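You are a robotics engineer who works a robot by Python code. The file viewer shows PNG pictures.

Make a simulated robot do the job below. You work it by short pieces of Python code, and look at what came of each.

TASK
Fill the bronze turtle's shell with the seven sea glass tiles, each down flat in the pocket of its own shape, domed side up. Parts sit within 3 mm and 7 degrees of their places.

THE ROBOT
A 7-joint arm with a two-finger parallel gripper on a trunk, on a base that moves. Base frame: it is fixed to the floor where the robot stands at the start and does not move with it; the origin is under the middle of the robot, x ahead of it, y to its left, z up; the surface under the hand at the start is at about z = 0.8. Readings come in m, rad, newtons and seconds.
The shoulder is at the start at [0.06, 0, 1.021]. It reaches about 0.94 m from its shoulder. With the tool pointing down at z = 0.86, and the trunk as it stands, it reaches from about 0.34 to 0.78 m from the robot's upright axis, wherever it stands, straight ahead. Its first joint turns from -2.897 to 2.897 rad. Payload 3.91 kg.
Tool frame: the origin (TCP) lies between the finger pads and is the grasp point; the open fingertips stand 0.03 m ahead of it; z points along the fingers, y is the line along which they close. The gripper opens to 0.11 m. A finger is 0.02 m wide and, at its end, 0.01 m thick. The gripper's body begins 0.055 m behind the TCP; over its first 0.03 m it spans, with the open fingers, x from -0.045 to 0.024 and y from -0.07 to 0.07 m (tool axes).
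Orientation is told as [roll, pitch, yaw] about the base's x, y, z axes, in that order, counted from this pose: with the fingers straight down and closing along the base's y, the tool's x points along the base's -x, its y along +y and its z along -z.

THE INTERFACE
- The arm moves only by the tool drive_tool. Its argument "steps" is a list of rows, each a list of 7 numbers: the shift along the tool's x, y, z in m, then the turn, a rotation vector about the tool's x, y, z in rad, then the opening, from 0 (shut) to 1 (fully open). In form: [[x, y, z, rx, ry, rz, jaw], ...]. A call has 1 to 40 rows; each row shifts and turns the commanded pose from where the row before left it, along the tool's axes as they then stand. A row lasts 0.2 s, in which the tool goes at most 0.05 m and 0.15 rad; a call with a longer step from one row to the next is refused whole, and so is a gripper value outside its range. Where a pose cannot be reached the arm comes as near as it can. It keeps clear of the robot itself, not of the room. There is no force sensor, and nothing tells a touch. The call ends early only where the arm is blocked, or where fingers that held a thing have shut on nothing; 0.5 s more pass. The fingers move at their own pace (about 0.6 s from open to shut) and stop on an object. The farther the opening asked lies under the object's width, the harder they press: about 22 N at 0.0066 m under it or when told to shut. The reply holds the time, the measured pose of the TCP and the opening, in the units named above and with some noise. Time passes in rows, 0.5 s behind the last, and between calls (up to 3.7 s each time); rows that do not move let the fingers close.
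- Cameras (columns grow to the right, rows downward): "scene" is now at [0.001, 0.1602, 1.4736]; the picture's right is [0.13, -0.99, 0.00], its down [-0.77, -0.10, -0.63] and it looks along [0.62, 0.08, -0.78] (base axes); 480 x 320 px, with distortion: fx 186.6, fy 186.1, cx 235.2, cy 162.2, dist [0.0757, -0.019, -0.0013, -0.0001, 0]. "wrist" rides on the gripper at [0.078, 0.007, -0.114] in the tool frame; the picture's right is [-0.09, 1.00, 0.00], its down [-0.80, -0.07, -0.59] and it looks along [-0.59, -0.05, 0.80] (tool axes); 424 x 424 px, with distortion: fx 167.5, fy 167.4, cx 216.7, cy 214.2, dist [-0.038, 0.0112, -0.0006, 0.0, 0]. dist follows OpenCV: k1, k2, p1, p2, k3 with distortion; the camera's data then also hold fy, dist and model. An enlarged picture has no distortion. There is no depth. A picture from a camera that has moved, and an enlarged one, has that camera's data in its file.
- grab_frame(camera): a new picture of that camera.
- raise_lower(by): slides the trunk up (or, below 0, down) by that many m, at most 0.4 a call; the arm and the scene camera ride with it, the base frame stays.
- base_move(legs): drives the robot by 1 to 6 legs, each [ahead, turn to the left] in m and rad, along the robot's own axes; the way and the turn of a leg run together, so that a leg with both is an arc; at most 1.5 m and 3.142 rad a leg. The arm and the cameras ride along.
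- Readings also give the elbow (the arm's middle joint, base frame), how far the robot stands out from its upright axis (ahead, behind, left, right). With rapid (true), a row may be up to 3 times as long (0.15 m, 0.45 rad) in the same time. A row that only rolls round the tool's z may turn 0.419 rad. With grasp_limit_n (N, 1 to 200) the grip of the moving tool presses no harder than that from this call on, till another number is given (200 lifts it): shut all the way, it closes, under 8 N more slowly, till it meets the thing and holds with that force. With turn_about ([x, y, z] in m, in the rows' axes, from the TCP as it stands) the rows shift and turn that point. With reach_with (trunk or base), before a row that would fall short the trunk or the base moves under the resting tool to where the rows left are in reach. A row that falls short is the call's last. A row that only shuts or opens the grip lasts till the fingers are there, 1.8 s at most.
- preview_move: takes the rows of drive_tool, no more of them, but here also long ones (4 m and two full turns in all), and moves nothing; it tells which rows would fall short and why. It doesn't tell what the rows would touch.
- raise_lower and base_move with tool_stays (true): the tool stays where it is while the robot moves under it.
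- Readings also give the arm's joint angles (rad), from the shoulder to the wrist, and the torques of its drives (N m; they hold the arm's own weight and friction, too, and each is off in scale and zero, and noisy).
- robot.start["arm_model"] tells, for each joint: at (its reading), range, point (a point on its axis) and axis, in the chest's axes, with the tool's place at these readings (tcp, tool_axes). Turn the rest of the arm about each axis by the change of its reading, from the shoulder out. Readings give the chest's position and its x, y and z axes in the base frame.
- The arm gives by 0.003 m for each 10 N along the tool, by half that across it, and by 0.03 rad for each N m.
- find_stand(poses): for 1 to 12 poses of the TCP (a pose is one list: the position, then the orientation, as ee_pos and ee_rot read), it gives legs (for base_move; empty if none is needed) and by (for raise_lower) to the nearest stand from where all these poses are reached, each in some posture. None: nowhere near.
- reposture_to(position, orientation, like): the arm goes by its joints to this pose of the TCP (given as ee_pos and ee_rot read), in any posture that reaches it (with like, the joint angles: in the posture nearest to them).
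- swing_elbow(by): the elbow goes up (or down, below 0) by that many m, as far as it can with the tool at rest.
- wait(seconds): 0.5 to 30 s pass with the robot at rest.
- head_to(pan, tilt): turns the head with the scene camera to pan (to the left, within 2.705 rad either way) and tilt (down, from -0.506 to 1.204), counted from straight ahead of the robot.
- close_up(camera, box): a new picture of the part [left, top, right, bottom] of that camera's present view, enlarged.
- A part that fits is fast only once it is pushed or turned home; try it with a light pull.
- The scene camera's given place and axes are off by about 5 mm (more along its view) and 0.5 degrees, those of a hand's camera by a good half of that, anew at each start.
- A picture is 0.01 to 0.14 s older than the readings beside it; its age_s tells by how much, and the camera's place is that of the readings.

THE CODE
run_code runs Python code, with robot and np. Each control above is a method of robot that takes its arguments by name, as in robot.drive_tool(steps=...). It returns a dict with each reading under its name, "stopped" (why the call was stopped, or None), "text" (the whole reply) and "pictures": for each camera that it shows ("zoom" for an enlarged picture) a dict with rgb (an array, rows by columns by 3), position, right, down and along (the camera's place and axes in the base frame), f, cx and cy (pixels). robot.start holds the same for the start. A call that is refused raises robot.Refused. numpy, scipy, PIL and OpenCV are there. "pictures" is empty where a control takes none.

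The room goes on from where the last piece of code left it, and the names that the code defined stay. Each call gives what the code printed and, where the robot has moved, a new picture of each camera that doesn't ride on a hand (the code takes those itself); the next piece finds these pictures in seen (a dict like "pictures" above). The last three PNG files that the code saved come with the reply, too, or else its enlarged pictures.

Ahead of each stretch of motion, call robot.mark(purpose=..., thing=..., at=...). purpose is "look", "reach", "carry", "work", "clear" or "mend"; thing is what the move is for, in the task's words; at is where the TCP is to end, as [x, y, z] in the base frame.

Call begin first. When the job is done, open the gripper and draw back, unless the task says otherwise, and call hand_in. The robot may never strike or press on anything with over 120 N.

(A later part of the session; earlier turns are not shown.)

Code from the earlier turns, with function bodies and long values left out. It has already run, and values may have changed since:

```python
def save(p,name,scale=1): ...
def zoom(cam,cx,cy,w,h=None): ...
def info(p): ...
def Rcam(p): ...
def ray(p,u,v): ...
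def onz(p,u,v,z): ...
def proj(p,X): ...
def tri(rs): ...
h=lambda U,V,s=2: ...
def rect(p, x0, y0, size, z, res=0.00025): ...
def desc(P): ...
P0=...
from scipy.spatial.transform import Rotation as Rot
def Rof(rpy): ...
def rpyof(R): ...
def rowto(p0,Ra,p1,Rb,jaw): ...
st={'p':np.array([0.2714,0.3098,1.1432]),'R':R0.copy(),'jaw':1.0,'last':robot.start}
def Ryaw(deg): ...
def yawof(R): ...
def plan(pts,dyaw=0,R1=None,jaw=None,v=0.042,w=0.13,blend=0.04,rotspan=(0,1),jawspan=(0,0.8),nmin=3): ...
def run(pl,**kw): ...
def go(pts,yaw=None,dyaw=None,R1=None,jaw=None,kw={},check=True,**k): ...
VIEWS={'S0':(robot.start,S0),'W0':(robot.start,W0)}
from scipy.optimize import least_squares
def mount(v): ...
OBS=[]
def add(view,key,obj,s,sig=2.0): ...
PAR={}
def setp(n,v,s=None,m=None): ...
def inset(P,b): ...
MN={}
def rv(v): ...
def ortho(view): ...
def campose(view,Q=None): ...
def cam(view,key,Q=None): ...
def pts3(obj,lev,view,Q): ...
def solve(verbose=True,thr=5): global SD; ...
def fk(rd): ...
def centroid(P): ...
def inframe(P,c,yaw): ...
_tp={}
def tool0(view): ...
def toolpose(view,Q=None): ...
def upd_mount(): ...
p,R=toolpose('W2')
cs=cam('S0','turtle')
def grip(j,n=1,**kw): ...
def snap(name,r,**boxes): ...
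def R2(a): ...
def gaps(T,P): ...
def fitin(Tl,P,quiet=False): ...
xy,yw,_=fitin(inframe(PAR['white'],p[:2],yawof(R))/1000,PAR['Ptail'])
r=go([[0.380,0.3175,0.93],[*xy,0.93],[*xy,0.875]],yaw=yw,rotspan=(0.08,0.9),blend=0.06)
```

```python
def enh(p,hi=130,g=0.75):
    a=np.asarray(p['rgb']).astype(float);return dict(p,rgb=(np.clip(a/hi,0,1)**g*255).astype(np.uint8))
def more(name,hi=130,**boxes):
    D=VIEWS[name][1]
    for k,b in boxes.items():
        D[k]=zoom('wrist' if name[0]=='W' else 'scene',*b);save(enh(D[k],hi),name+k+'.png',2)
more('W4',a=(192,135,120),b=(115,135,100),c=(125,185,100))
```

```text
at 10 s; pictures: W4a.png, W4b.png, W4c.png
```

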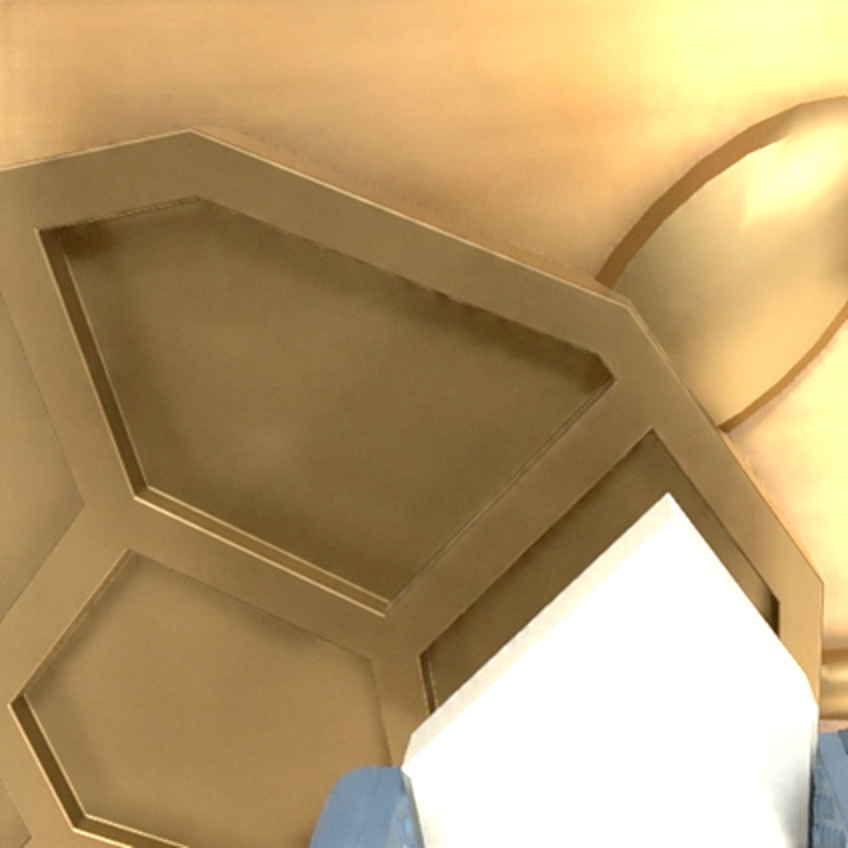

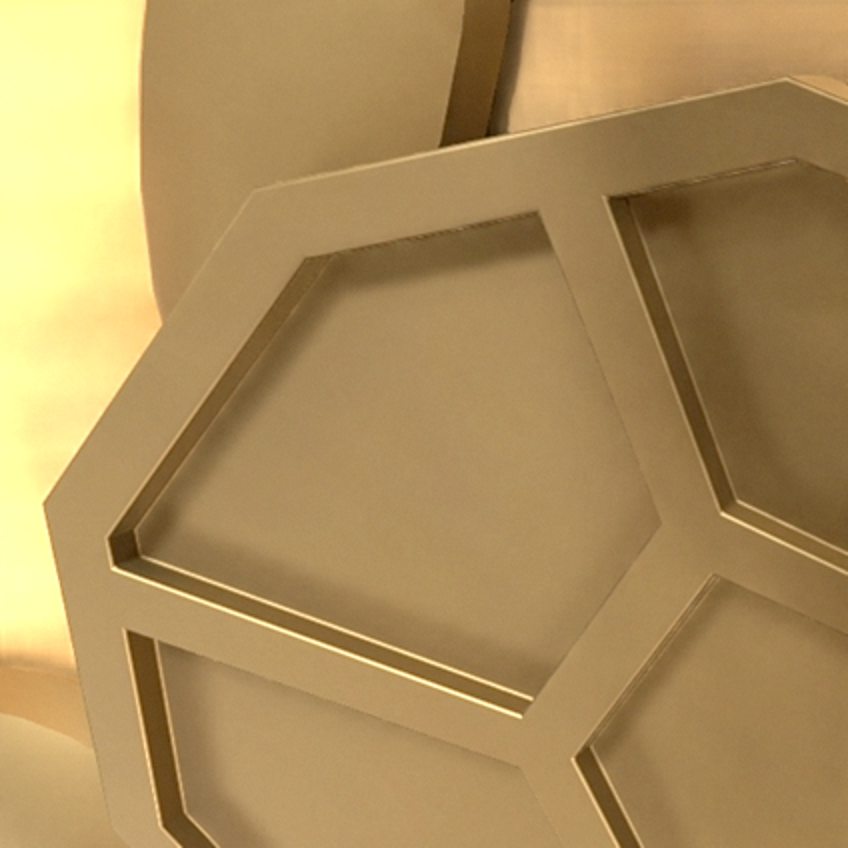

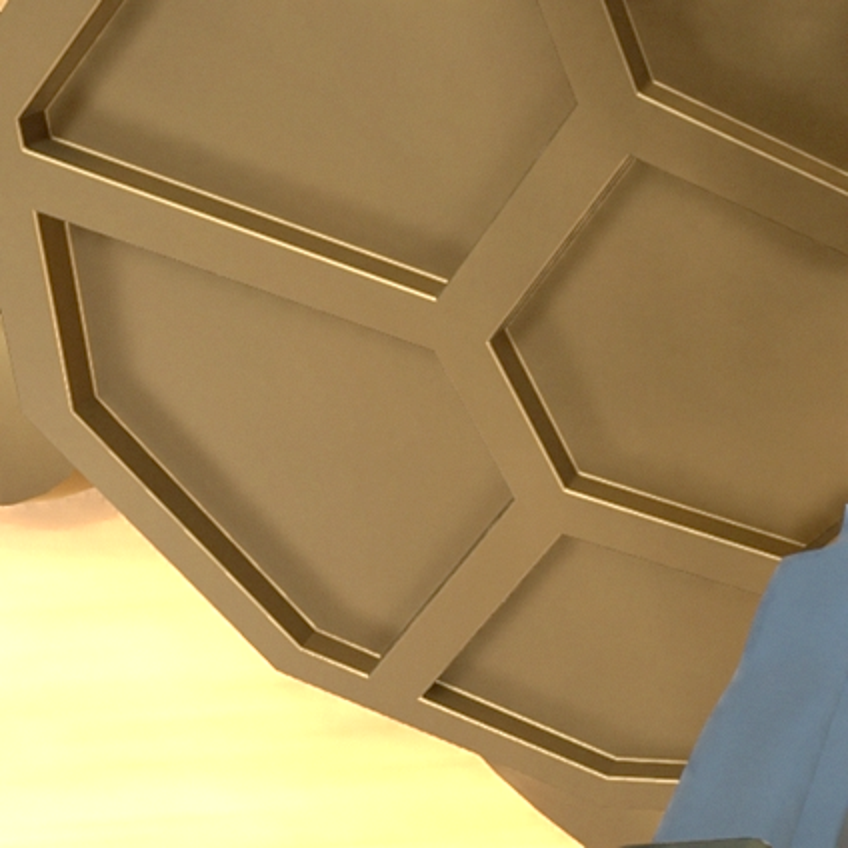

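```python
OBS[:]=[o for o in OBS if o[2] not in('PnearL','PnearR')]
def newP(name,view,key,pts): setp(name,[onz(cam(view,key),*h(*a),0.815)[:2] for a in pts],0.03)
upd_mount()
newP('PnearL','W4','a',[(385,615),(616,379),(597,353),(200,197),(37,230),(135,497)])
add('W4','a','PnearL','0r 385 615;1r 616 379;2r 597 353;3r 200 197;4r 37 230;5r 135 497;5f 148 486;0f 390 602')
add('W4','b','PnearL','3r 797 158;4r 606 196;5r 722 514;5f 737 502')
add('S0','turtle','PnearL','0r 438 304;1r 345 349;4r 531 404;5r 524 345',3)
newP('PnearR','W4','b',[(522,717),(661,522),(538,211),(304,258),(108,537),(112,568)])
add('W4','b','PnearR','0r 522 717;1r 661 522;2r 538 211;3r 304 258;4r 108 537;5r 112 568;5f 139 555;4f 135 527')
add('S0','turtle','PnearR','0r 606 310;1r 542 345;5r 721 361',3)
add('W4','a','Pcentre','2r 372 658;3r 130 549;4r 9 706;5r 75 831');add('W4','c','Pcentre','3r 631 155;4r 488 343;5r 565 490;4f 506 330;5f 579 473')
add('W4','a','Ptail','3r 653 428;2r 780 600;4r 419 654');add('W4','f','Ptail','3r 456 49;2r 579 219;4r 226 269')
newP('Phead','W4','c',[(514,498),(436,350),(35,211),(72,411),(305,650),(369,677)])
add('W4','c','Phead','0r 514 498;1r 436 350;2r 35 211;3r 72 411;4r 305 650;5r 369 677;3f 96 396;4f 316 630')
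newP('PfarR','W4','c',[(780,597),(563,533),(420,698),(609,778),(770,785)])
add('W4','c','PfarR','1r 563 533;2r 420 698;3r 609 778;3f 617 758')
newP('Pout','S0','turtle',[(269,290),(341,367),(474,418),(633,418),(729,377)])
add('S0','turtle','Pout','0r 269 290;1r 341 367;2r 474 418;4r 729 377;2b 468 442;4b 725 398;0b 268 315',3)
add('W4','a','Pout','0r 823 583;1r 628 303;2r 190 129');add('W4','b','Pout','2r 785 78;3r 254 190;4r 44 503')
def inhand(name,view_before):
    p,R=toolpose(view_before);y=yawof(R);c=inframe(PAR[name].mean(0),p[:2],y)/1000
    setp(name+'@h',[c[0],c[1],PAR['zt'][0]-p[2],0,0,-np.radians(y)],[.003,.003,.0006,.01,.01,.1])
inhand('white','W2')
add('W4','f','white@h','4b 470 114;4m 475 138;4t 473 160;3m 616 324;3t 609 335;2m 608 555;1t 531 646;0t 246 525;5b 218 349;5m 209 383;5t 219 391')
solve()
def heldpoly(name,lev='b'):
    P=PAR[name];g=PAR[name+'@h'];return np.c_[P-P.mean(0),np.zeros(len(P))]@(rv([g[3],g[4],0])@rv([0,0,g[5]])).T+g[:3]
print(PAR['white@h'],heldpoly('white'))
for k in ('Ptail','Pcentre','PnearL','PnearR','Phead','PfarR'):print(k,desc(PAR[k]))
xy,yw,_=fitin(heldpoly('white')[:,:2],PAR['Ptail']);p,R=toolpose('W4');print(p,np.degrees(rpyof(R)),PAR['eW4'])
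```

```text
resid ('W0', 'white', 'white', 't') 2 [0.1 6.4]
rms px 1.05
zt [0.8008] +- [0.0007]
h1 [0.0104] +- [0.0002]
h2 [0.0122] +- [0.0002]
bev [0.0013] +- [0.0001]
hr [0.0139] +- [0.0008]
dp [0.0047] +- [0.0003]
pin [0.0003] +- [0.0002]
mW [-0.0013 -0.0032  0.0002 -0.001  -0.0002  0.0001] +- [0.0005 0.0003 0.0007 0.0014 0.0015 0.0012]
mS [ 0.0002 -0.004  -0.003   0.0051 -0.0028  0.006 ] +- [0.0018 0.0013 0.0031 0.0017 0.0022 0.0013]
fW [-0.0002] +- [0.0027]
fS [-0.0009] +- [0.0033]
fing [0.0096 0.0009 0.0298] +- [0.0001 0.0002 0.0003]
[-0.      0.0042 -0.0345 -0.0015  0.0039 -1.8504] [[ 0.0103 -0.027  -0.0345]
 [ 0.0376  0.0151 -0.0346]
 [ 0.0207  0.0269 -0.0346]
 [-0.0158  0.0271 -0.0345]
 [-0.0406  0.0099 -0.0343]
 [-0.0124 -0.027  -0.0344]]
Ptail c=[0.6985 0.0714] L=[21.7 36.9 31.2 48.  23.9 51. ] ang=[ 93. 146. 144.  87. 128. 122.] dir=[ 146. -180. -144.  -51.    1.   59.]
Pcentre c=[0.6997 0.0028] L=[30.4 23.9 37.7 35.1 22.9 34.5] ang=[120. 125. 120. 109. 124. 122.] dir=[ 125.  180. -120.  -49.    7.   65.]
PnearL c=[0.6489 0.0332] L=[47.5  4.1 52.7 21.5 32.6 38. ] ang=[111.  93. 149. 152.  91. 125.] dir=[ 129. -144. -113.  -85.    5.   60.]
PnearR c=[ 0.6548 -0.0384] L=[35.1 32.4 27.4 46.8  4.  48.6] ang=[112. 126.  89. 150. 149.  94.] dir=[ 131. -175.  -85.  -55.  -24.   63.]
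Phead c=[ 0.7093 -0.0627] L=[23.  48.3 29.  43.8 10.1 45.8] ang=[125. 122.  85. 141. 144. 102.] dir=[-174. -116.  -21.   18.   54.  131.]
PfarR c=[ 0.7473 -0.0265] L=[31.8 43.8 31.  26.  33.2] ang=[ 94. 115.  78. 137. 117.] dir=[-114.  -49.   53.   96.  160.]
fit rms 0.25 (next 5.48) shift 5 xy [0.6987 0.0672] yaw 0.98 clear 0.89 [[1.5, 0.6], [0.6, 0.6], [0.9, 1.1], [1.2, 1.0], [0.7, 0.7], [0.8, 1.0]]
[0.6998 0.0684 0.8757] [ 0.1078 -0.15    1.3633] [ 0.0001  0.0001  0.      0.     -0.     -0.0001]
at 10 s; pictures: none, as the robot has not moved
```

```python
def sync(view):
    """take the fitted actual pose as the reference for the next rows"""
    p,R=toolpose(view);st['p']=p.copy();st['R']=R.copy()
sync('W4')
r=go([[*xy,0.862],[*xy,0.8515]],yaw=yw,v=0.015)
snap('W5',r,f=(220,190,125));more('W5',a=(180,140,140))
```

```text
3 rows; stopped None t 11.3 cmd [0.6987 0.0672 0.8515] [0.   0.   0.98] meas [0.6955, 0.0667, 0.8514] [ 0.   -0.11  0.92] open 0.0535
at 11 s; pictures: scene, W5f.png, W5a.png
```

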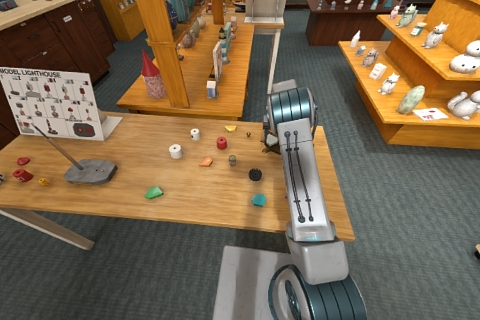

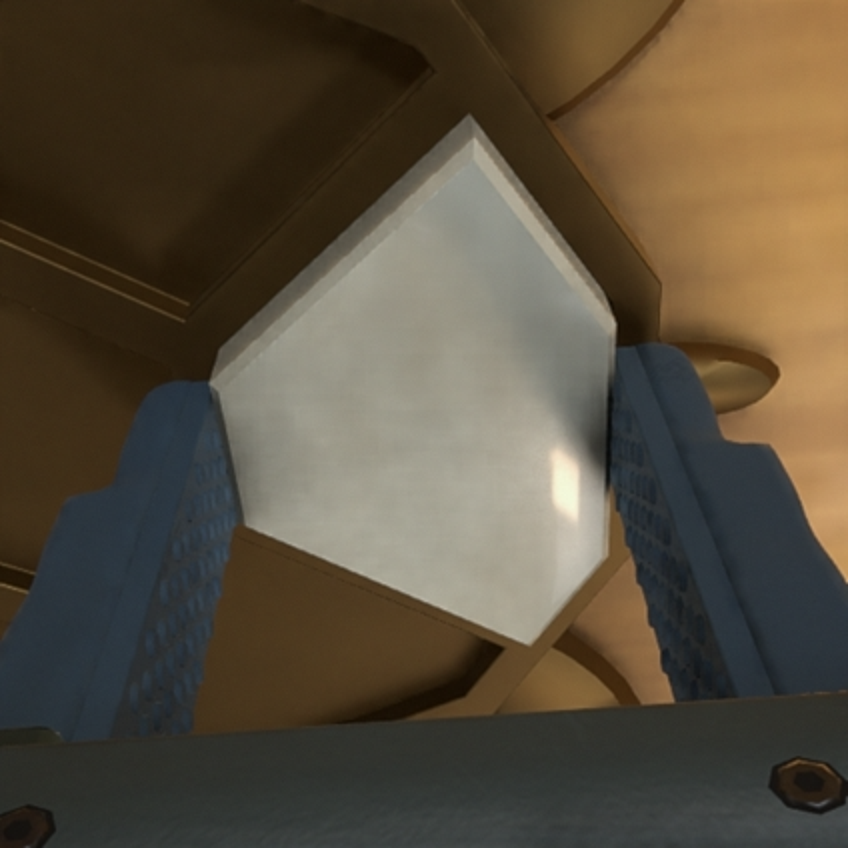

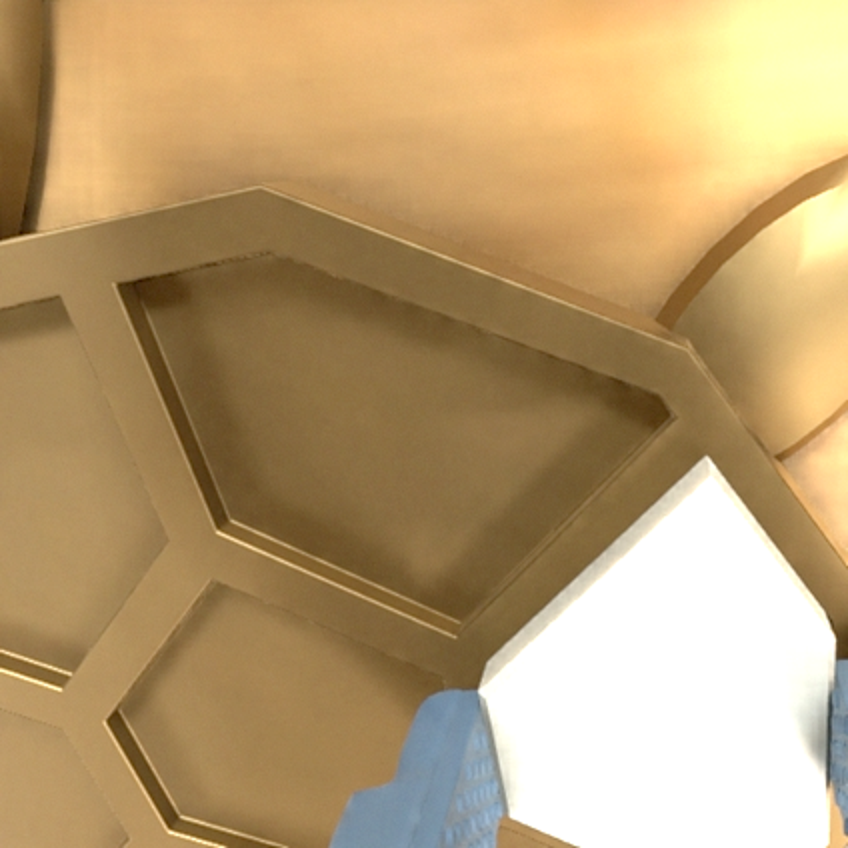

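```python
add('W5','a','PnearL','0r 457 637;1r 677 418;2r 658 393;3r 273 253;4r 115 284;5r 218 533;5f 230 520;0f 461 623')
add('W5','a','Pcentre','3r 213 580;4r 105 721;5r 168 831;4f 120 709;5f 179 815')
add('W5','a','PnearR','0r 63 691;1r 168 542;2r 60 295')
add('W5','a','Pout','2r 261 186;1r 690 347');add('W5','f','Pout','0r 660 287')
add('W5','f','PnearL','0r 185 322;1r 436 70')
solve()
def report(v):
    p,R=toolpose(v);print(v,'pose',p,np.degrees(rpyof(R)),'e',PAR['e'+v],'fk',fk(VIEWS[v][0])[0],'read',VIEWS[v][0]['ee_pos']);return p,R
xy,yw,_=fitin(heldpoly('white')[:,:2],PAR['Ptail']);report('W4');p,R=report('W5')
print('bottom over rim',p[2]+PAR['white@h'][2]-PAR['zt']-PAR['hr'])
```

```text
resid ('W0', 'white', 'white', 't') 2 [0.1 6.4]
rms px 1.03
zt [0.8008] +- [0.0007]
h1 [0.0104] +- [0.0002]
h2 [0.0122] +- [0.0002]
bev [0.0013] +- [0.0001]
hr [0.014] +- [0.0008]
dp [0.0047] +- [0.0003]
pin [0.0003] +- [0.0002]
mW [-0.0013 -0.0031  0.0003 -0.0005 -0.0002 -0.0004] +- [0.0005 0.0003 0.0007 0.0014 0.0015 0.0012]
mS [ 0.0001 -0.0039 -0.0031  0.0052 -0.0027  0.006 ] +- [0.0018 0.0013 0.0031 0.0016 0.0021 0.0013]
fW [-0.0004] +- [0.0027]
fS [-0.001] +- [0.0033]
fing [0.0096 0.0009 0.0298] +- [0.0001 0.0002 0.0003]
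fit rms 0.24 (next 5.49) shift 5 xy [0.6987 0.0671] yaw 1.01 clear 0.90 [[1.5, 0.6], [0.6, 0.7], [0.9, 1.1], [1.2, 1.0], [0.7, 0.7], [0.8, 1.0]]
W4 pose [0.6998 0.0683 0.8756] [ 0.0995 -0.148   1.3631] e [ 0.0001 -0.      0.      0.     -0.     -0.0003] fk [0.7003 0.0682 0.8755] read [0.6985, 0.0684, 0.8755]
W5 pose [0.6959 0.0664 0.8512] [ 0.0269 -0.1069  0.8431] e [-0.      0.0002 -0.     -0.     -0.      0.0002] fk [0.6962 0.0659 0.8507] read [0.6955, 0.0667, 0.8514]
bottom over rim [0.0019]
at 11 s; pictures: none, as the robot has not moved
```

```python
r=robot.wait(seconds=0.5);print(r['time'],r['ee_pos'],fk(r),r['joint angles'],VIEWS['W5'][0]['joint angles'],VIEWS['W4'][0]['joint angles'],r['chest position'],VIEWS['W5'][0]['chest position'],VIEWS['W4'][0]['chest position'])
print(r['joint torques'],VIEWS['W5'][0]['joint torques'],VIEWS['W4'][0]['joint torques'])
VIEWS['W6']=(r,{});more('W6',a=(180,140,140))
```

```text
11.8 [0.6955, 0.0667, 0.8514] (array([0.6965, 0.0673, 0.8519]), array([-0.0154, -0.1753,  0.9582])) [-0.29, 0.951, -0.337, 1.23, 0.323, 1.009, -0.103] [-0.288, 0.953, -0.337, 1.23, 0.323, 1.009, -0.103] [-0.291, 0.93, -0.346, 1.199, 0.318, 1.061, -0.103] [0.0004, 0.0004, 1.0203] [0.0003, 0.0004, 1.0204] [0.0005, 0.0006, 1.0203]
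[0.75, -20.97, -2.57, -6.06, -0.03, 0.26, 0.05] [0.16, -21.33, -2.78, -6.09, -0.06, 0.03, 0.0] [0.34, -22.14, -2.98, -7.21, -0.05, 0.01, 0.09]
at 12 s; pictures: scene, W6a.png
```

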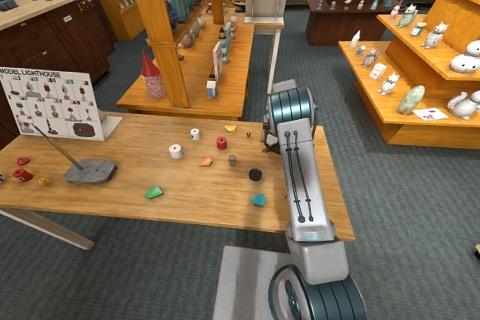

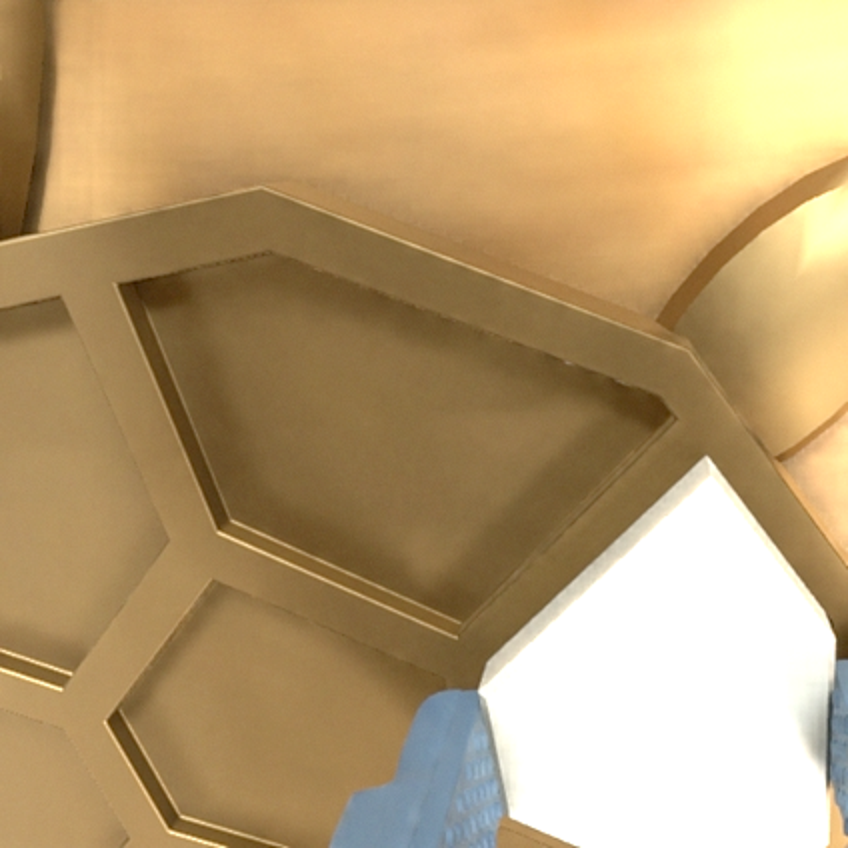

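```python
del VIEWS['W6']
def nudge(view,xyz,yaw,n=2,jaw=None):
    p,R=toolpose(view);st['p']=p.copy();st['R']=Ryaw(yawof(R))
    return go([xyz],yaw=yaw,nmin=n,v=0.012,jaw=jaw)
r=nudge('W5',[*xy,0.8503],yw)
VIEWS['W6']=(r,{});more('W6',a=(180,140,140))
```

```text
2 rows; stopped None t 12.5 cmd [0.6987 0.0671 0.8503] [0.   0.   1.01] meas [0.6993, 0.0666, 0.8489] [0.11 0.11 0.86] open 0.0535
at 13 s; pictures: scene, W6a.png
```

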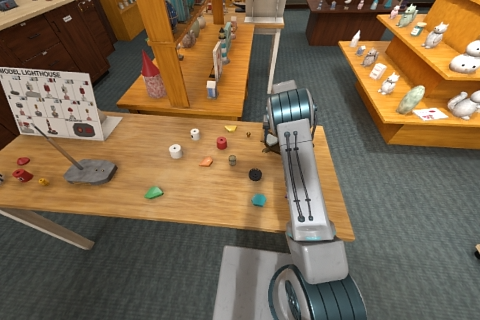

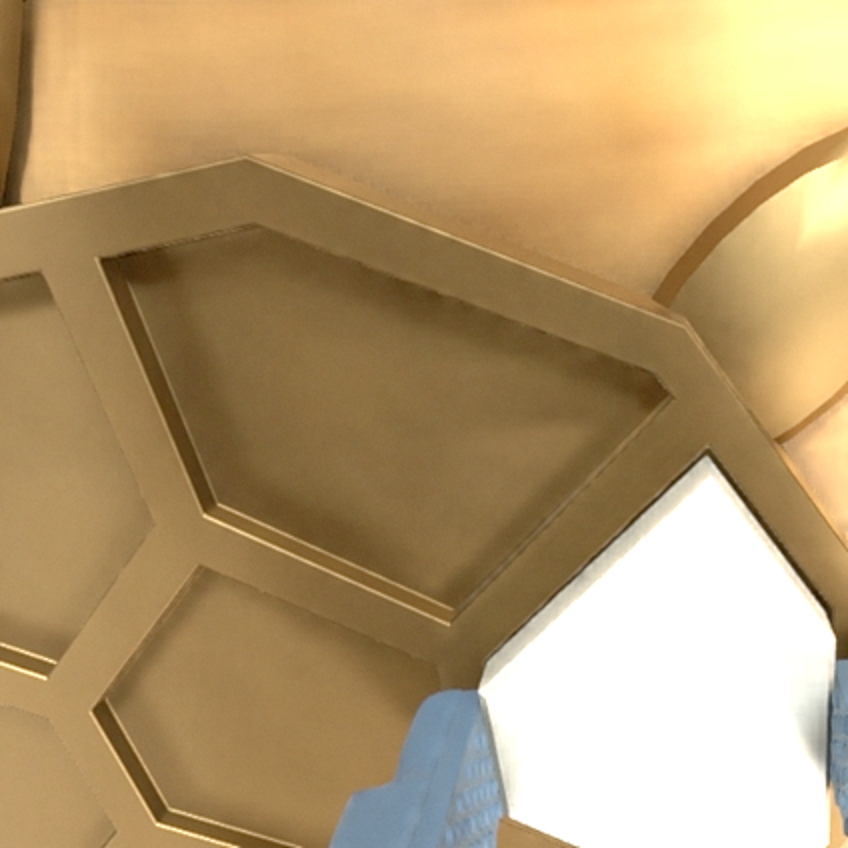

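```python
add('W6','a','PnearL','0r 450 624;1r 675 397;2r 654 372;3r 257 223;4r 98 258;5r 204 515;5f 216 502;0f 454 609')
add('W6','a','Pcentre','3r 199 564;4r 90 710;5r 156 825;4f 105 698;5f 168 809')
add('W6','a','PnearR','0r 47 680;1r 153 526;2r 42 270')
add('W6','a','Pout','2r 246 156;1r 686 323');add('W6','a','Ptail','3r 708 446')
solve(False);xy,yw,_=fitin(heldpoly('white')[:,:2],PAR['Ptail']);p,R=report('W6')
print('bottom over rim',p[2]+PAR['white@h'][2]-PAR['zt']-PAR['hr'],r['joint torques'])
```

```text
resid ('W0', 'white', 'white', 't') 2 [0.1 6.4]
rms px 1.02
fit rms 0.24 (next 5.49) shift 5 xy [0.6987 0.067 ] yaw 1.06 clear 0.89 [[1.4, 0.7], [0.6, 0.7], [0.9, 1.1], [1.2, 0.9], [0.7, 0.7], [0.8, 1.0]]
W6 pose [0.6991 0.0667 0.8492] [0.0836 0.0597 0.8477] e [0.     0.0001 0.     0.     0.     0.0001] fk [0.6997 0.0665 0.8499] read [0.6993, 0.0666, 0.8489]
bottom over rim [-0.0001] [0.88, -22.71, -2.57, -7.4, 0.07, -0.07, 0.01]
at 13 s; pictures: none, as the robot has not moved
```

```python
r=nudge('W6',[0.699,0.0669,0.8453],1.0)
VIEWS['W7']=(r,{});more('W7',a=(180,140,140));print(r['joint torques'])
```

```text
2 rows; stopped None t 13.4 cmd [0.699  0.0669 0.8453] [0. 0. 1.] meas [0.6982, 0.067, 0.8458] [0.06 0.29 1.15] open 0.0535
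[1.23, -22.76, -3.85, -7.96, -0.22, -0.6, 0.19]
at 13 s; pictures: scene, W7a.png
```

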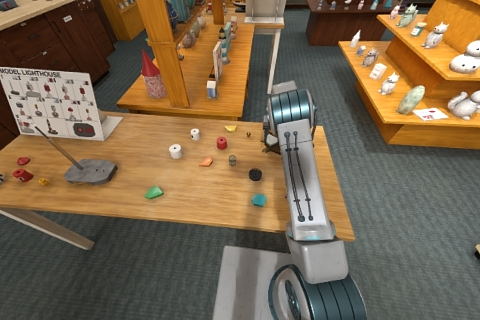

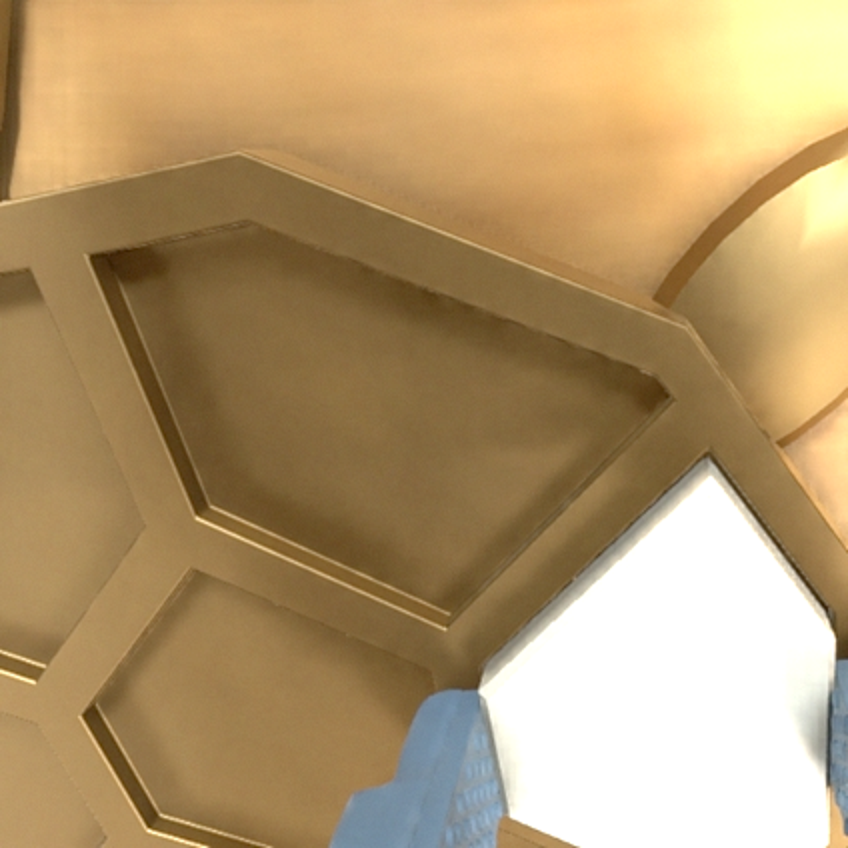

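```python
add('W7','a','PnearL','0r 446 629;1r 676 400;4r 88 255;5r 195 517;5f 208 503;0f 450 614')
add('W7','a','Pcentre','3r 191 568;4r 80 715;5r 147 831;4f 95 702;5f 160 815')
add('W7','a','PnearR','0r 36 684;2r 31 267')
add('W7','a','Pout','2r 240 152;1r 688 325')
robot.mark(purpose='clear',thing='white sea glass tile',at=[0.699,0.067,0.88])
r=grip(0.62)
VIEWS['W8']=(r,{});more('W8',a=(180,140,140));more('W8',hi=230,f=(220,190,125));print(r['joint torques'])
VIEWS['S8']=(r,{});more('S8',hi=255,y=(222,138,78))
```

```text
1 rows; stopped None t 14.0 cmd [0.699  0.0669 0.8453] [0. 0. 1.] meas [0.7008, 0.0659, 0.8471] [-0.06  0.4   1.2 ] open 0.0681
[0.1, -22.58, -2.63, -6.61, 0.07, -0.03, 0.01]
at 14 s; pictures: scene, W8a.png, W8f.png, S8y.png
```

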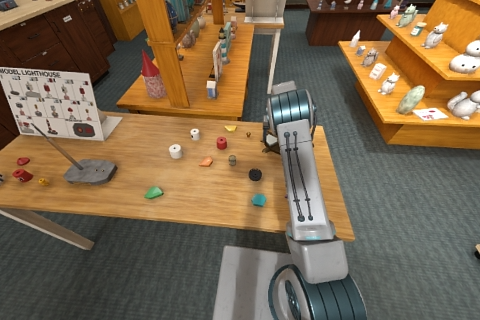

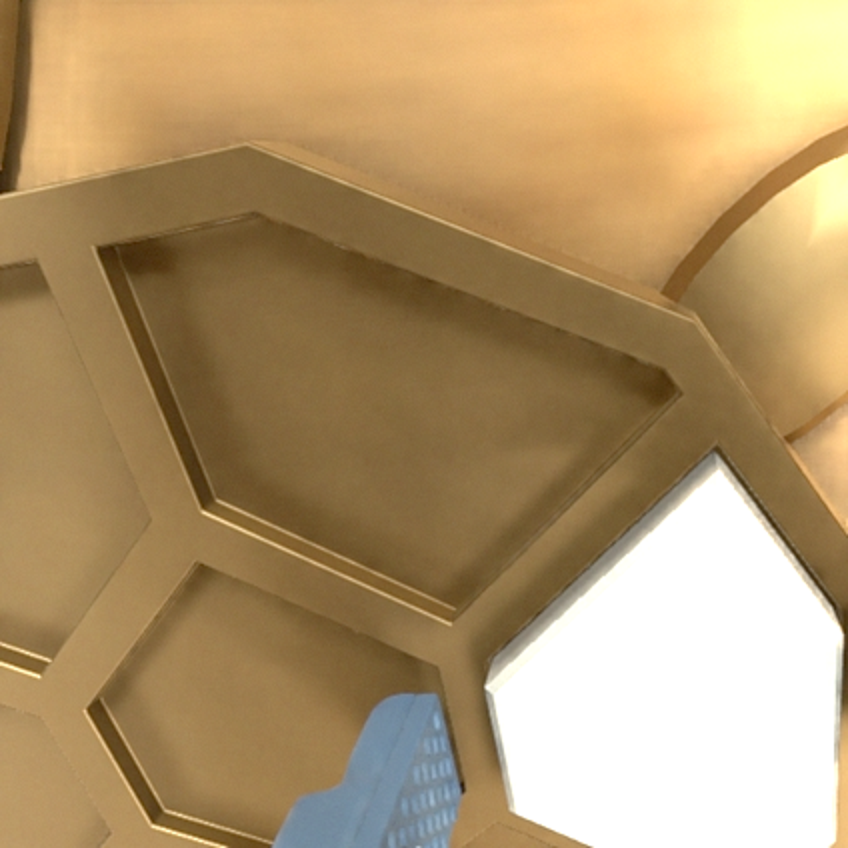

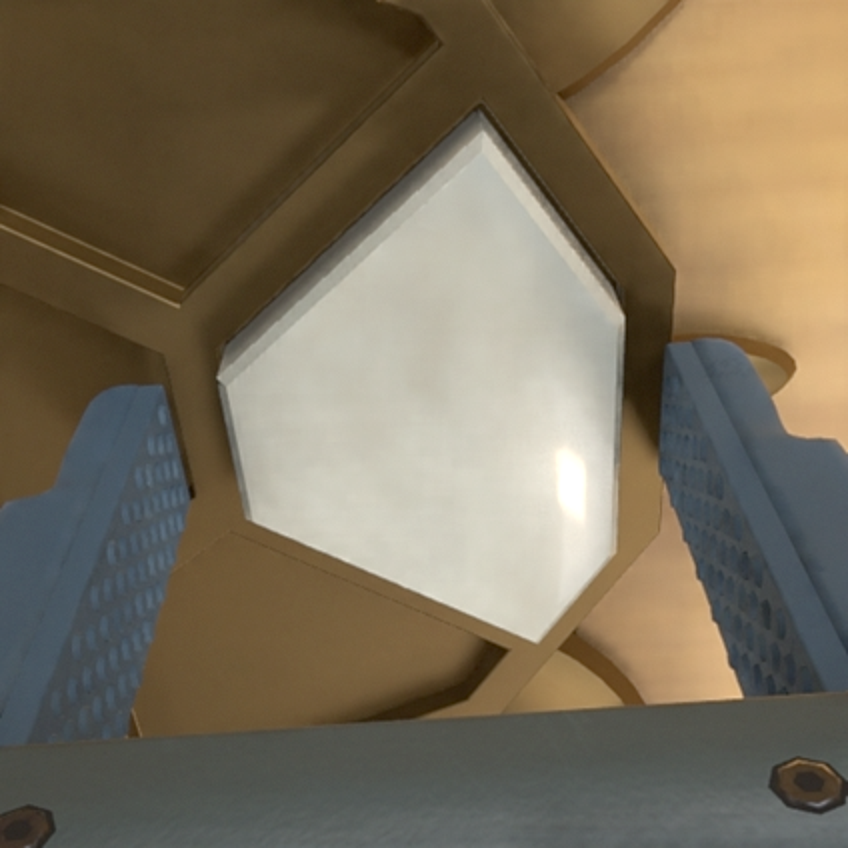

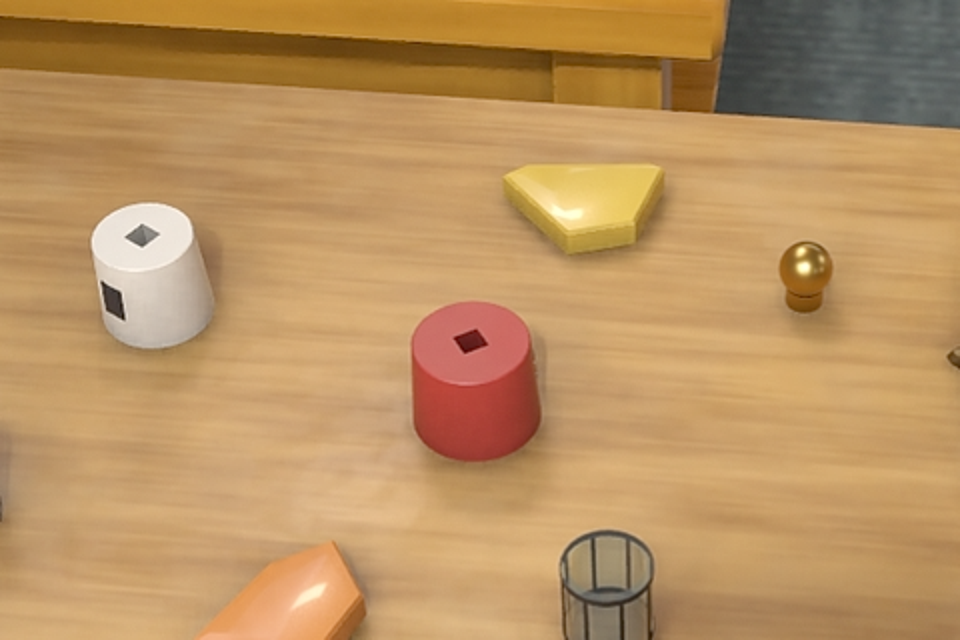

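```python
add('W8','a','PnearL','0r 451 625;1r 683 394;4r 94 246;5r 201 512;5f 214 498;0f 455 610')
add('W8','a','Pcentre','3r 197 562;4r 86 709;5r 152 826;2r 438 665')
add('W8','a','PnearR','0r 42 678;2r 38 259')
add('W8','a','Pout','2r 247 143;1r 695 319');add('W8','f','Pout','0r 675 271')
add('W8','f','Ptail','3r 481 102;2r 621 284');add('W8','f','Pcentre','2r 163 353;1r 194 496')
add('W8','f','F','0f 163 385;2f 667 344;3f 660 468')
def inpocket(name,xy,yw):
    g=PAR[name+'@h'];c=np.array(xy)+R2(yw)@g[:2]
    setp(name+'@p',[c[0],c[1],0,0,0,g[5]+np.radians(yw)],[.005,.005,.005,.1,.1,.1])
inpocket('white',xy,yw)
add('W8','f','white@p','4m 484 132;4t 481 154;3m 624 318;3t 617 329;2m 616 552;1t 539 643;0t 253 520;0m 246 518;5m 218 378;5t 227 386')
OBS[:]=[o for o in OBS if not(o[0]=='W0' and o[2]=='white' and o[3]==2 and o[4]=='t')]
add('S8','y','yellow','0t 526 165;1m 503 179;2b 566 254;2m 566 236;3b 635 244;3m 635 227;4m 664 169;4t 661 164',3)
add('S0','a','blue','0t 637 97;1b 600 185;1m 604 170;2b 668 248;2m 673 231;3b 779 224;3m 785 208;4t 733 143',3)
add('S0','b','green','0t 132 342;1m 52 447;2b 129 479;2m 123 465;3m 263 402;4t 192 330',3)
solve();print(PAR['white@p'],SD['white@p']);report('W7');report('W8')
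for k in ('yellow','blue','green','purple','orange'):print(k,desc(PAR[k]),centroid(PAR[k]))
print(PAR['yellow'])
cw=cam('W8','f');print([onz(cw,*h(*a),0.8148) for a in [(235,531),(511,650),(472,698),(170,570)]])
```

```text
rms px 0.96
zt [0.8009] +- [0.0007]
h1 [0.0104] +- [0.0002]
h2 [0.0122] +- [0.0002]
bev [0.0013] +- [0.0001]
hr [0.0139] +- [0.0007]
dp [0.0047] +- [0.0002]
pin [0.0004] +- [0.0001]
mW [-0.0016 -0.0033  0.0001 -0.0006  0.0003 -0.0007] +- [0.0005 0.0003 0.0007 0.0014 0.0015 0.0011]
mS [ 0.0001 -0.004  -0.003   0.0051 -0.0027  0.0061] +- [0.0018 0.0013 0.0031 0.0016 0.0021 0.0013]
fW [-0.0002] +- [0.0026]
fS [-0.0008] +- [0.0033]
fing [0.0096 0.0009 0.0298] +- [0.0001 0.0002 0.0003]
[ 0.6993  0.0715  0.0013  0.0045  0.0029 -1.8275] [0.0005 0.0003 0.0009 0.0112 0.0124 0.004 ]
W7 pose [0.6993 0.067  0.8463] [0.1168 0.2361 1.1372] e [ 0.0003 -0.0004  0.0001 -0.      0.      0.0002] fk [0.6996 0.0674 0.8467] read [0.6982, 0.067, 0.8458]
W8 pose [0.7    0.0661 0.8463] [-0.0777  0.3855  1.1951] e [ 0.0001 -0.0001  0.0004 -0.0001 -0.     -0.0001] fk [0.6994 0.0666 0.8452] read [0.7008, 0.0659, 0.8471]
yellow c=[0.7743 0.2884] L=[12.8 47.2 30.5 41.3 61.9] ang=[137.  95. 116. 120.  73.] dir=[ 139. -136.  -72.  -11.   96.] [0.7747 0.2848]
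blue c=[ 0.5004 -0.0283] L=[36.1 32.7 42.  30.1 38.5] ang=[ 82. 118. 113.  79. 148.] dir=[ 161. -137.  -70.   31.   63.] [ 0.5001 -0.0277]
green c=[0.3462 0.5414] L=[45.9 27.2 50.4 44.3 22.6] ang=[124.  85. 135.  73. 123.] dir=[167. -98. -53.  54. 111.] [0.3457 0.5396]
purple c=[ 0.3989 -0.031 ] L=[46.3 55.3 19.8 31.6 37.6] ang=[109.  65. 150.  91. 125.] dir=[ 143. -102.  -72.   17.   72.] [ 0.4002 -0.0267]
orange c=[0.532  0.3619] L=[46.9 33.8 31.6 26.5 48.5] ang=[ 64. 113. 125.  89. 148.] dir=[-89. -21.  33. 124. 156.] [0.5291 0.3633]
[[0.7904 0.3146]
 [0.7807 0.323 ]
 [0.7469 0.2901]
 [0.7565 0.2612]
 [0.797  0.2531]]
[array([0.7167, 0.0369, 0.8148]), array([0.7432, 0.0792, 0.8148]), array([0.7535, 0.0724, 0.8148]), array([0.7234, 0.0255, 0.8148])]
at 14 s; pictures: none, as the robot has not moved
```

```python
def edgeframe(name,i,yaw):
    P=PAR[name];e=P[(i+1)%len(P)]-P[i];a=np.degrees(np.arctan2(e[1],e[0]));a+=180*round((yaw-a)/180)
    c=centroid(P);print(name,'yaw %.1f'%a,c,inframe(P,c,a).round(1).tolist());return c,a
for n,i,y in (('purple',4,72),('blue',1,44),('orange',1,-21),('green',4,-69),('yellow',2,-72),('teal',1,30),('teal',3,-23),('teal',2,88)):edgeframe(n,i,y)
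```

```text
purple yaw 72.1 [ 0.4002 -0.0267] [[19.1, -21.5], [34.2, 22.2], [-20.7, 16.1], [-36.6, 4.4], [-18.5, -21.5]]
blue yaw 43.3 [ 0.5001 -0.0277] [[33.6, -9.5], [16.8, 22.5], [-15.9, 22.5], [-32.2, -16.2], [-2.7, -22.5]]
orange yaw -21.5 [0.5291 0.3633] [[-34.6, 21.1], [-16.5, -22.2], [17.3, -22.2], [35.6, 3.5], [13.9, 18.6]]
green yaw -69.1 [0.3457 0.5396] [[-9.7, 26.3], [-35.6, -11.6], [-11.7, -24.7], [36.8, -10.9], [12.8, 26.3]]
yellow yaw -71.7 [0.7747 0.2848] [[-23.4, 24.4], [-34.4, 17.8], [-13.8, -24.7], [16.6, -24.7], [37.1, 11.3]]
teal yaw 28.8 [0.3627 0.1148] [[28.9, 3.4], [11.1, 28.1], [-10.7, 28.1], [-30.1, -2.6], [-9.7, -28.3], [13.3, -27.2]]
teal yaw -22.8 [0.3627 0.1148] [[15.3, 24.7], [-15.1, 26.2], [-28.7, 9.0], [-16.6, -25.2], [16.2, -25.2], [29.6, -6.5]]
teal yaw 86.5 [0.3627 0.1148] [[18.2, -22.6], [29.7, 5.6], [18.0, 24.0], [-18.2, 24.0], [-29.1, -7.0], [-15.9, -25.8]]
at 14 s; pictures: none, as the robot has not moved
```

```python
def graspxy(name,yaw,dx):
    P=PAR[name];c=centroid(P);T=inframe(P,c,yaw);ys=[]
    for a,b in zip(T,np.roll(T,-1,0)):
        for t in np.linspace(0,1,200):
            q=a+(b-a)*t
            if abs(q[0]-dx)<=10:ys.append(q[1])
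    g=c+R2(yaw)@np.array([dx,(max(ys)+min(ys))/2])/1000;print(name,'grasp',g,'width',max(ys)-min(ys));return g,(max(ys)-min(ys))/1000
g,wd=graspxy('purple',75.2,-4)
st['p']=toolpose('W8')[0].copy()
robot.mark(purpose='reach',thing='purple sea glass tile',at=[*g,0.836])
r=go([[*st['p'][:2],0.905],[*g,0.905],[*g,0.836]],yaw=75.2,jaw=(wd+0.022)/0.11,rotspan=(0.1,0.85),jawspan=(0.15,0.7),blend=0.04)
VIEWS['W9']=(r,{});more('W9',hi=220,f=(220,190,125))
```

```text
purple grasp [ 0.4008 -0.031 ] width 40.502058321537575
16 rows; stopped None t 17.7 cmd [ 0.4008 -0.031   0.836 ] [ 0.   0.  75.2] meas [0.4027, -0.03, 0.835] [ 0.17  0.11 75.34] open 0.0622
at 18 s; pictures: scene, W9f.png
```

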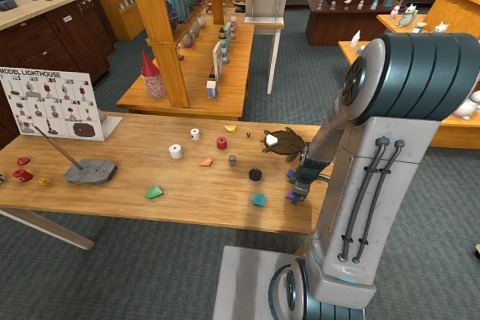

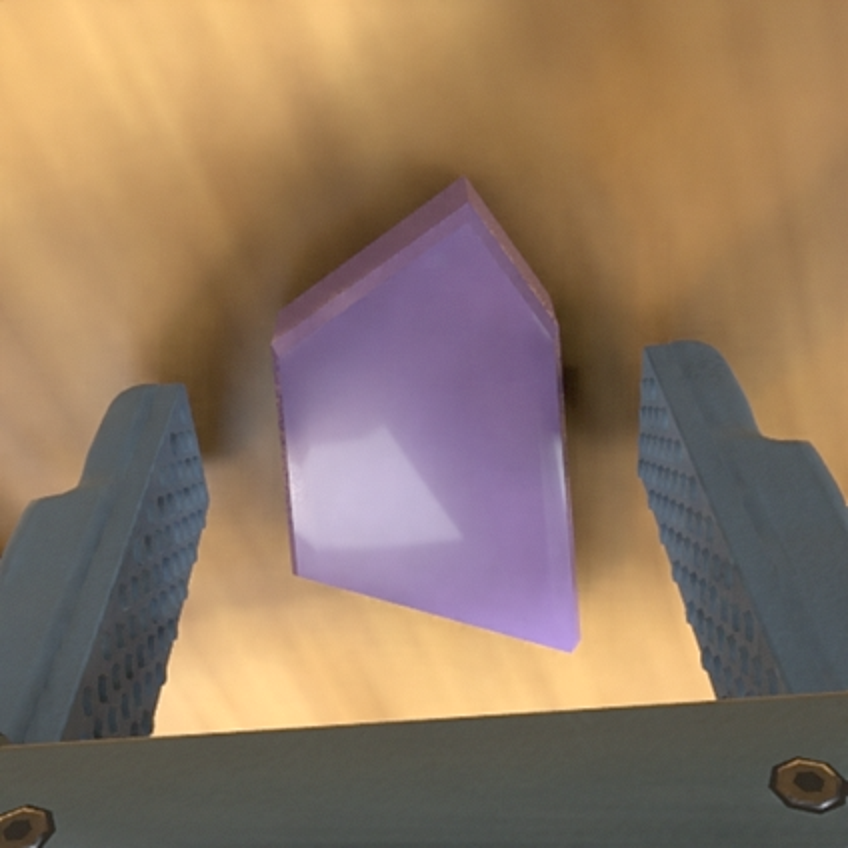

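```python
VIEWS['S9']=(r,{});more('S9',hi=190,t=(285,143,52))
def split(name,i,d=0.001):
    P=PAR[name];e=P[(i+1)%len(P)]-P[i];setp(name,np.insert(P,i+1,P[i]+e/np.linalg.norm(e)*d,0),0.03)
    OBS[:]=[(o[:3]+(o[3]+1,)+o[4:]) if (o[2].partition('@')[0]==name and o[3]>i) else o for o in OBS]
OBS[:]=[o for o in OBS if not(o[2]=='purple' and o[3]==1)]
split('purple',1,0.003)
add('W9','f','purple','4b 464 176;4m 469 203;4t 467 222;5b 280 311;5m 272 345;5t 281 357;0m 292 573;0t 299 576;1t 571 652;2m 581 637;3b 549 295;3m 559 327;3t 552 339')
add('W9','f','F','0f 183 384;1f 210 499;2f 645 347;3f 638 470')
more('W9',hi=255,b=(95,165,100))
robot.mark(purpose='reach',thing='purple sea glass tile',at=[*g,0.836])
r=grip(0)
VIEWS['W10']=(r,{});more('W10',hi=220,f=(220,190,125))
```

```text
1 rows; stopped None t 18.6 cmd [ 0.4008 -0.031   0.836 ] [ 0.   0.  75.2] meas [0.4028, -0.0299, 0.8349] [ 0.17  0.17 75.34] open 0.04
at 19 s; pictures: scene, S9t.png, W9b.png, W10f.png
```

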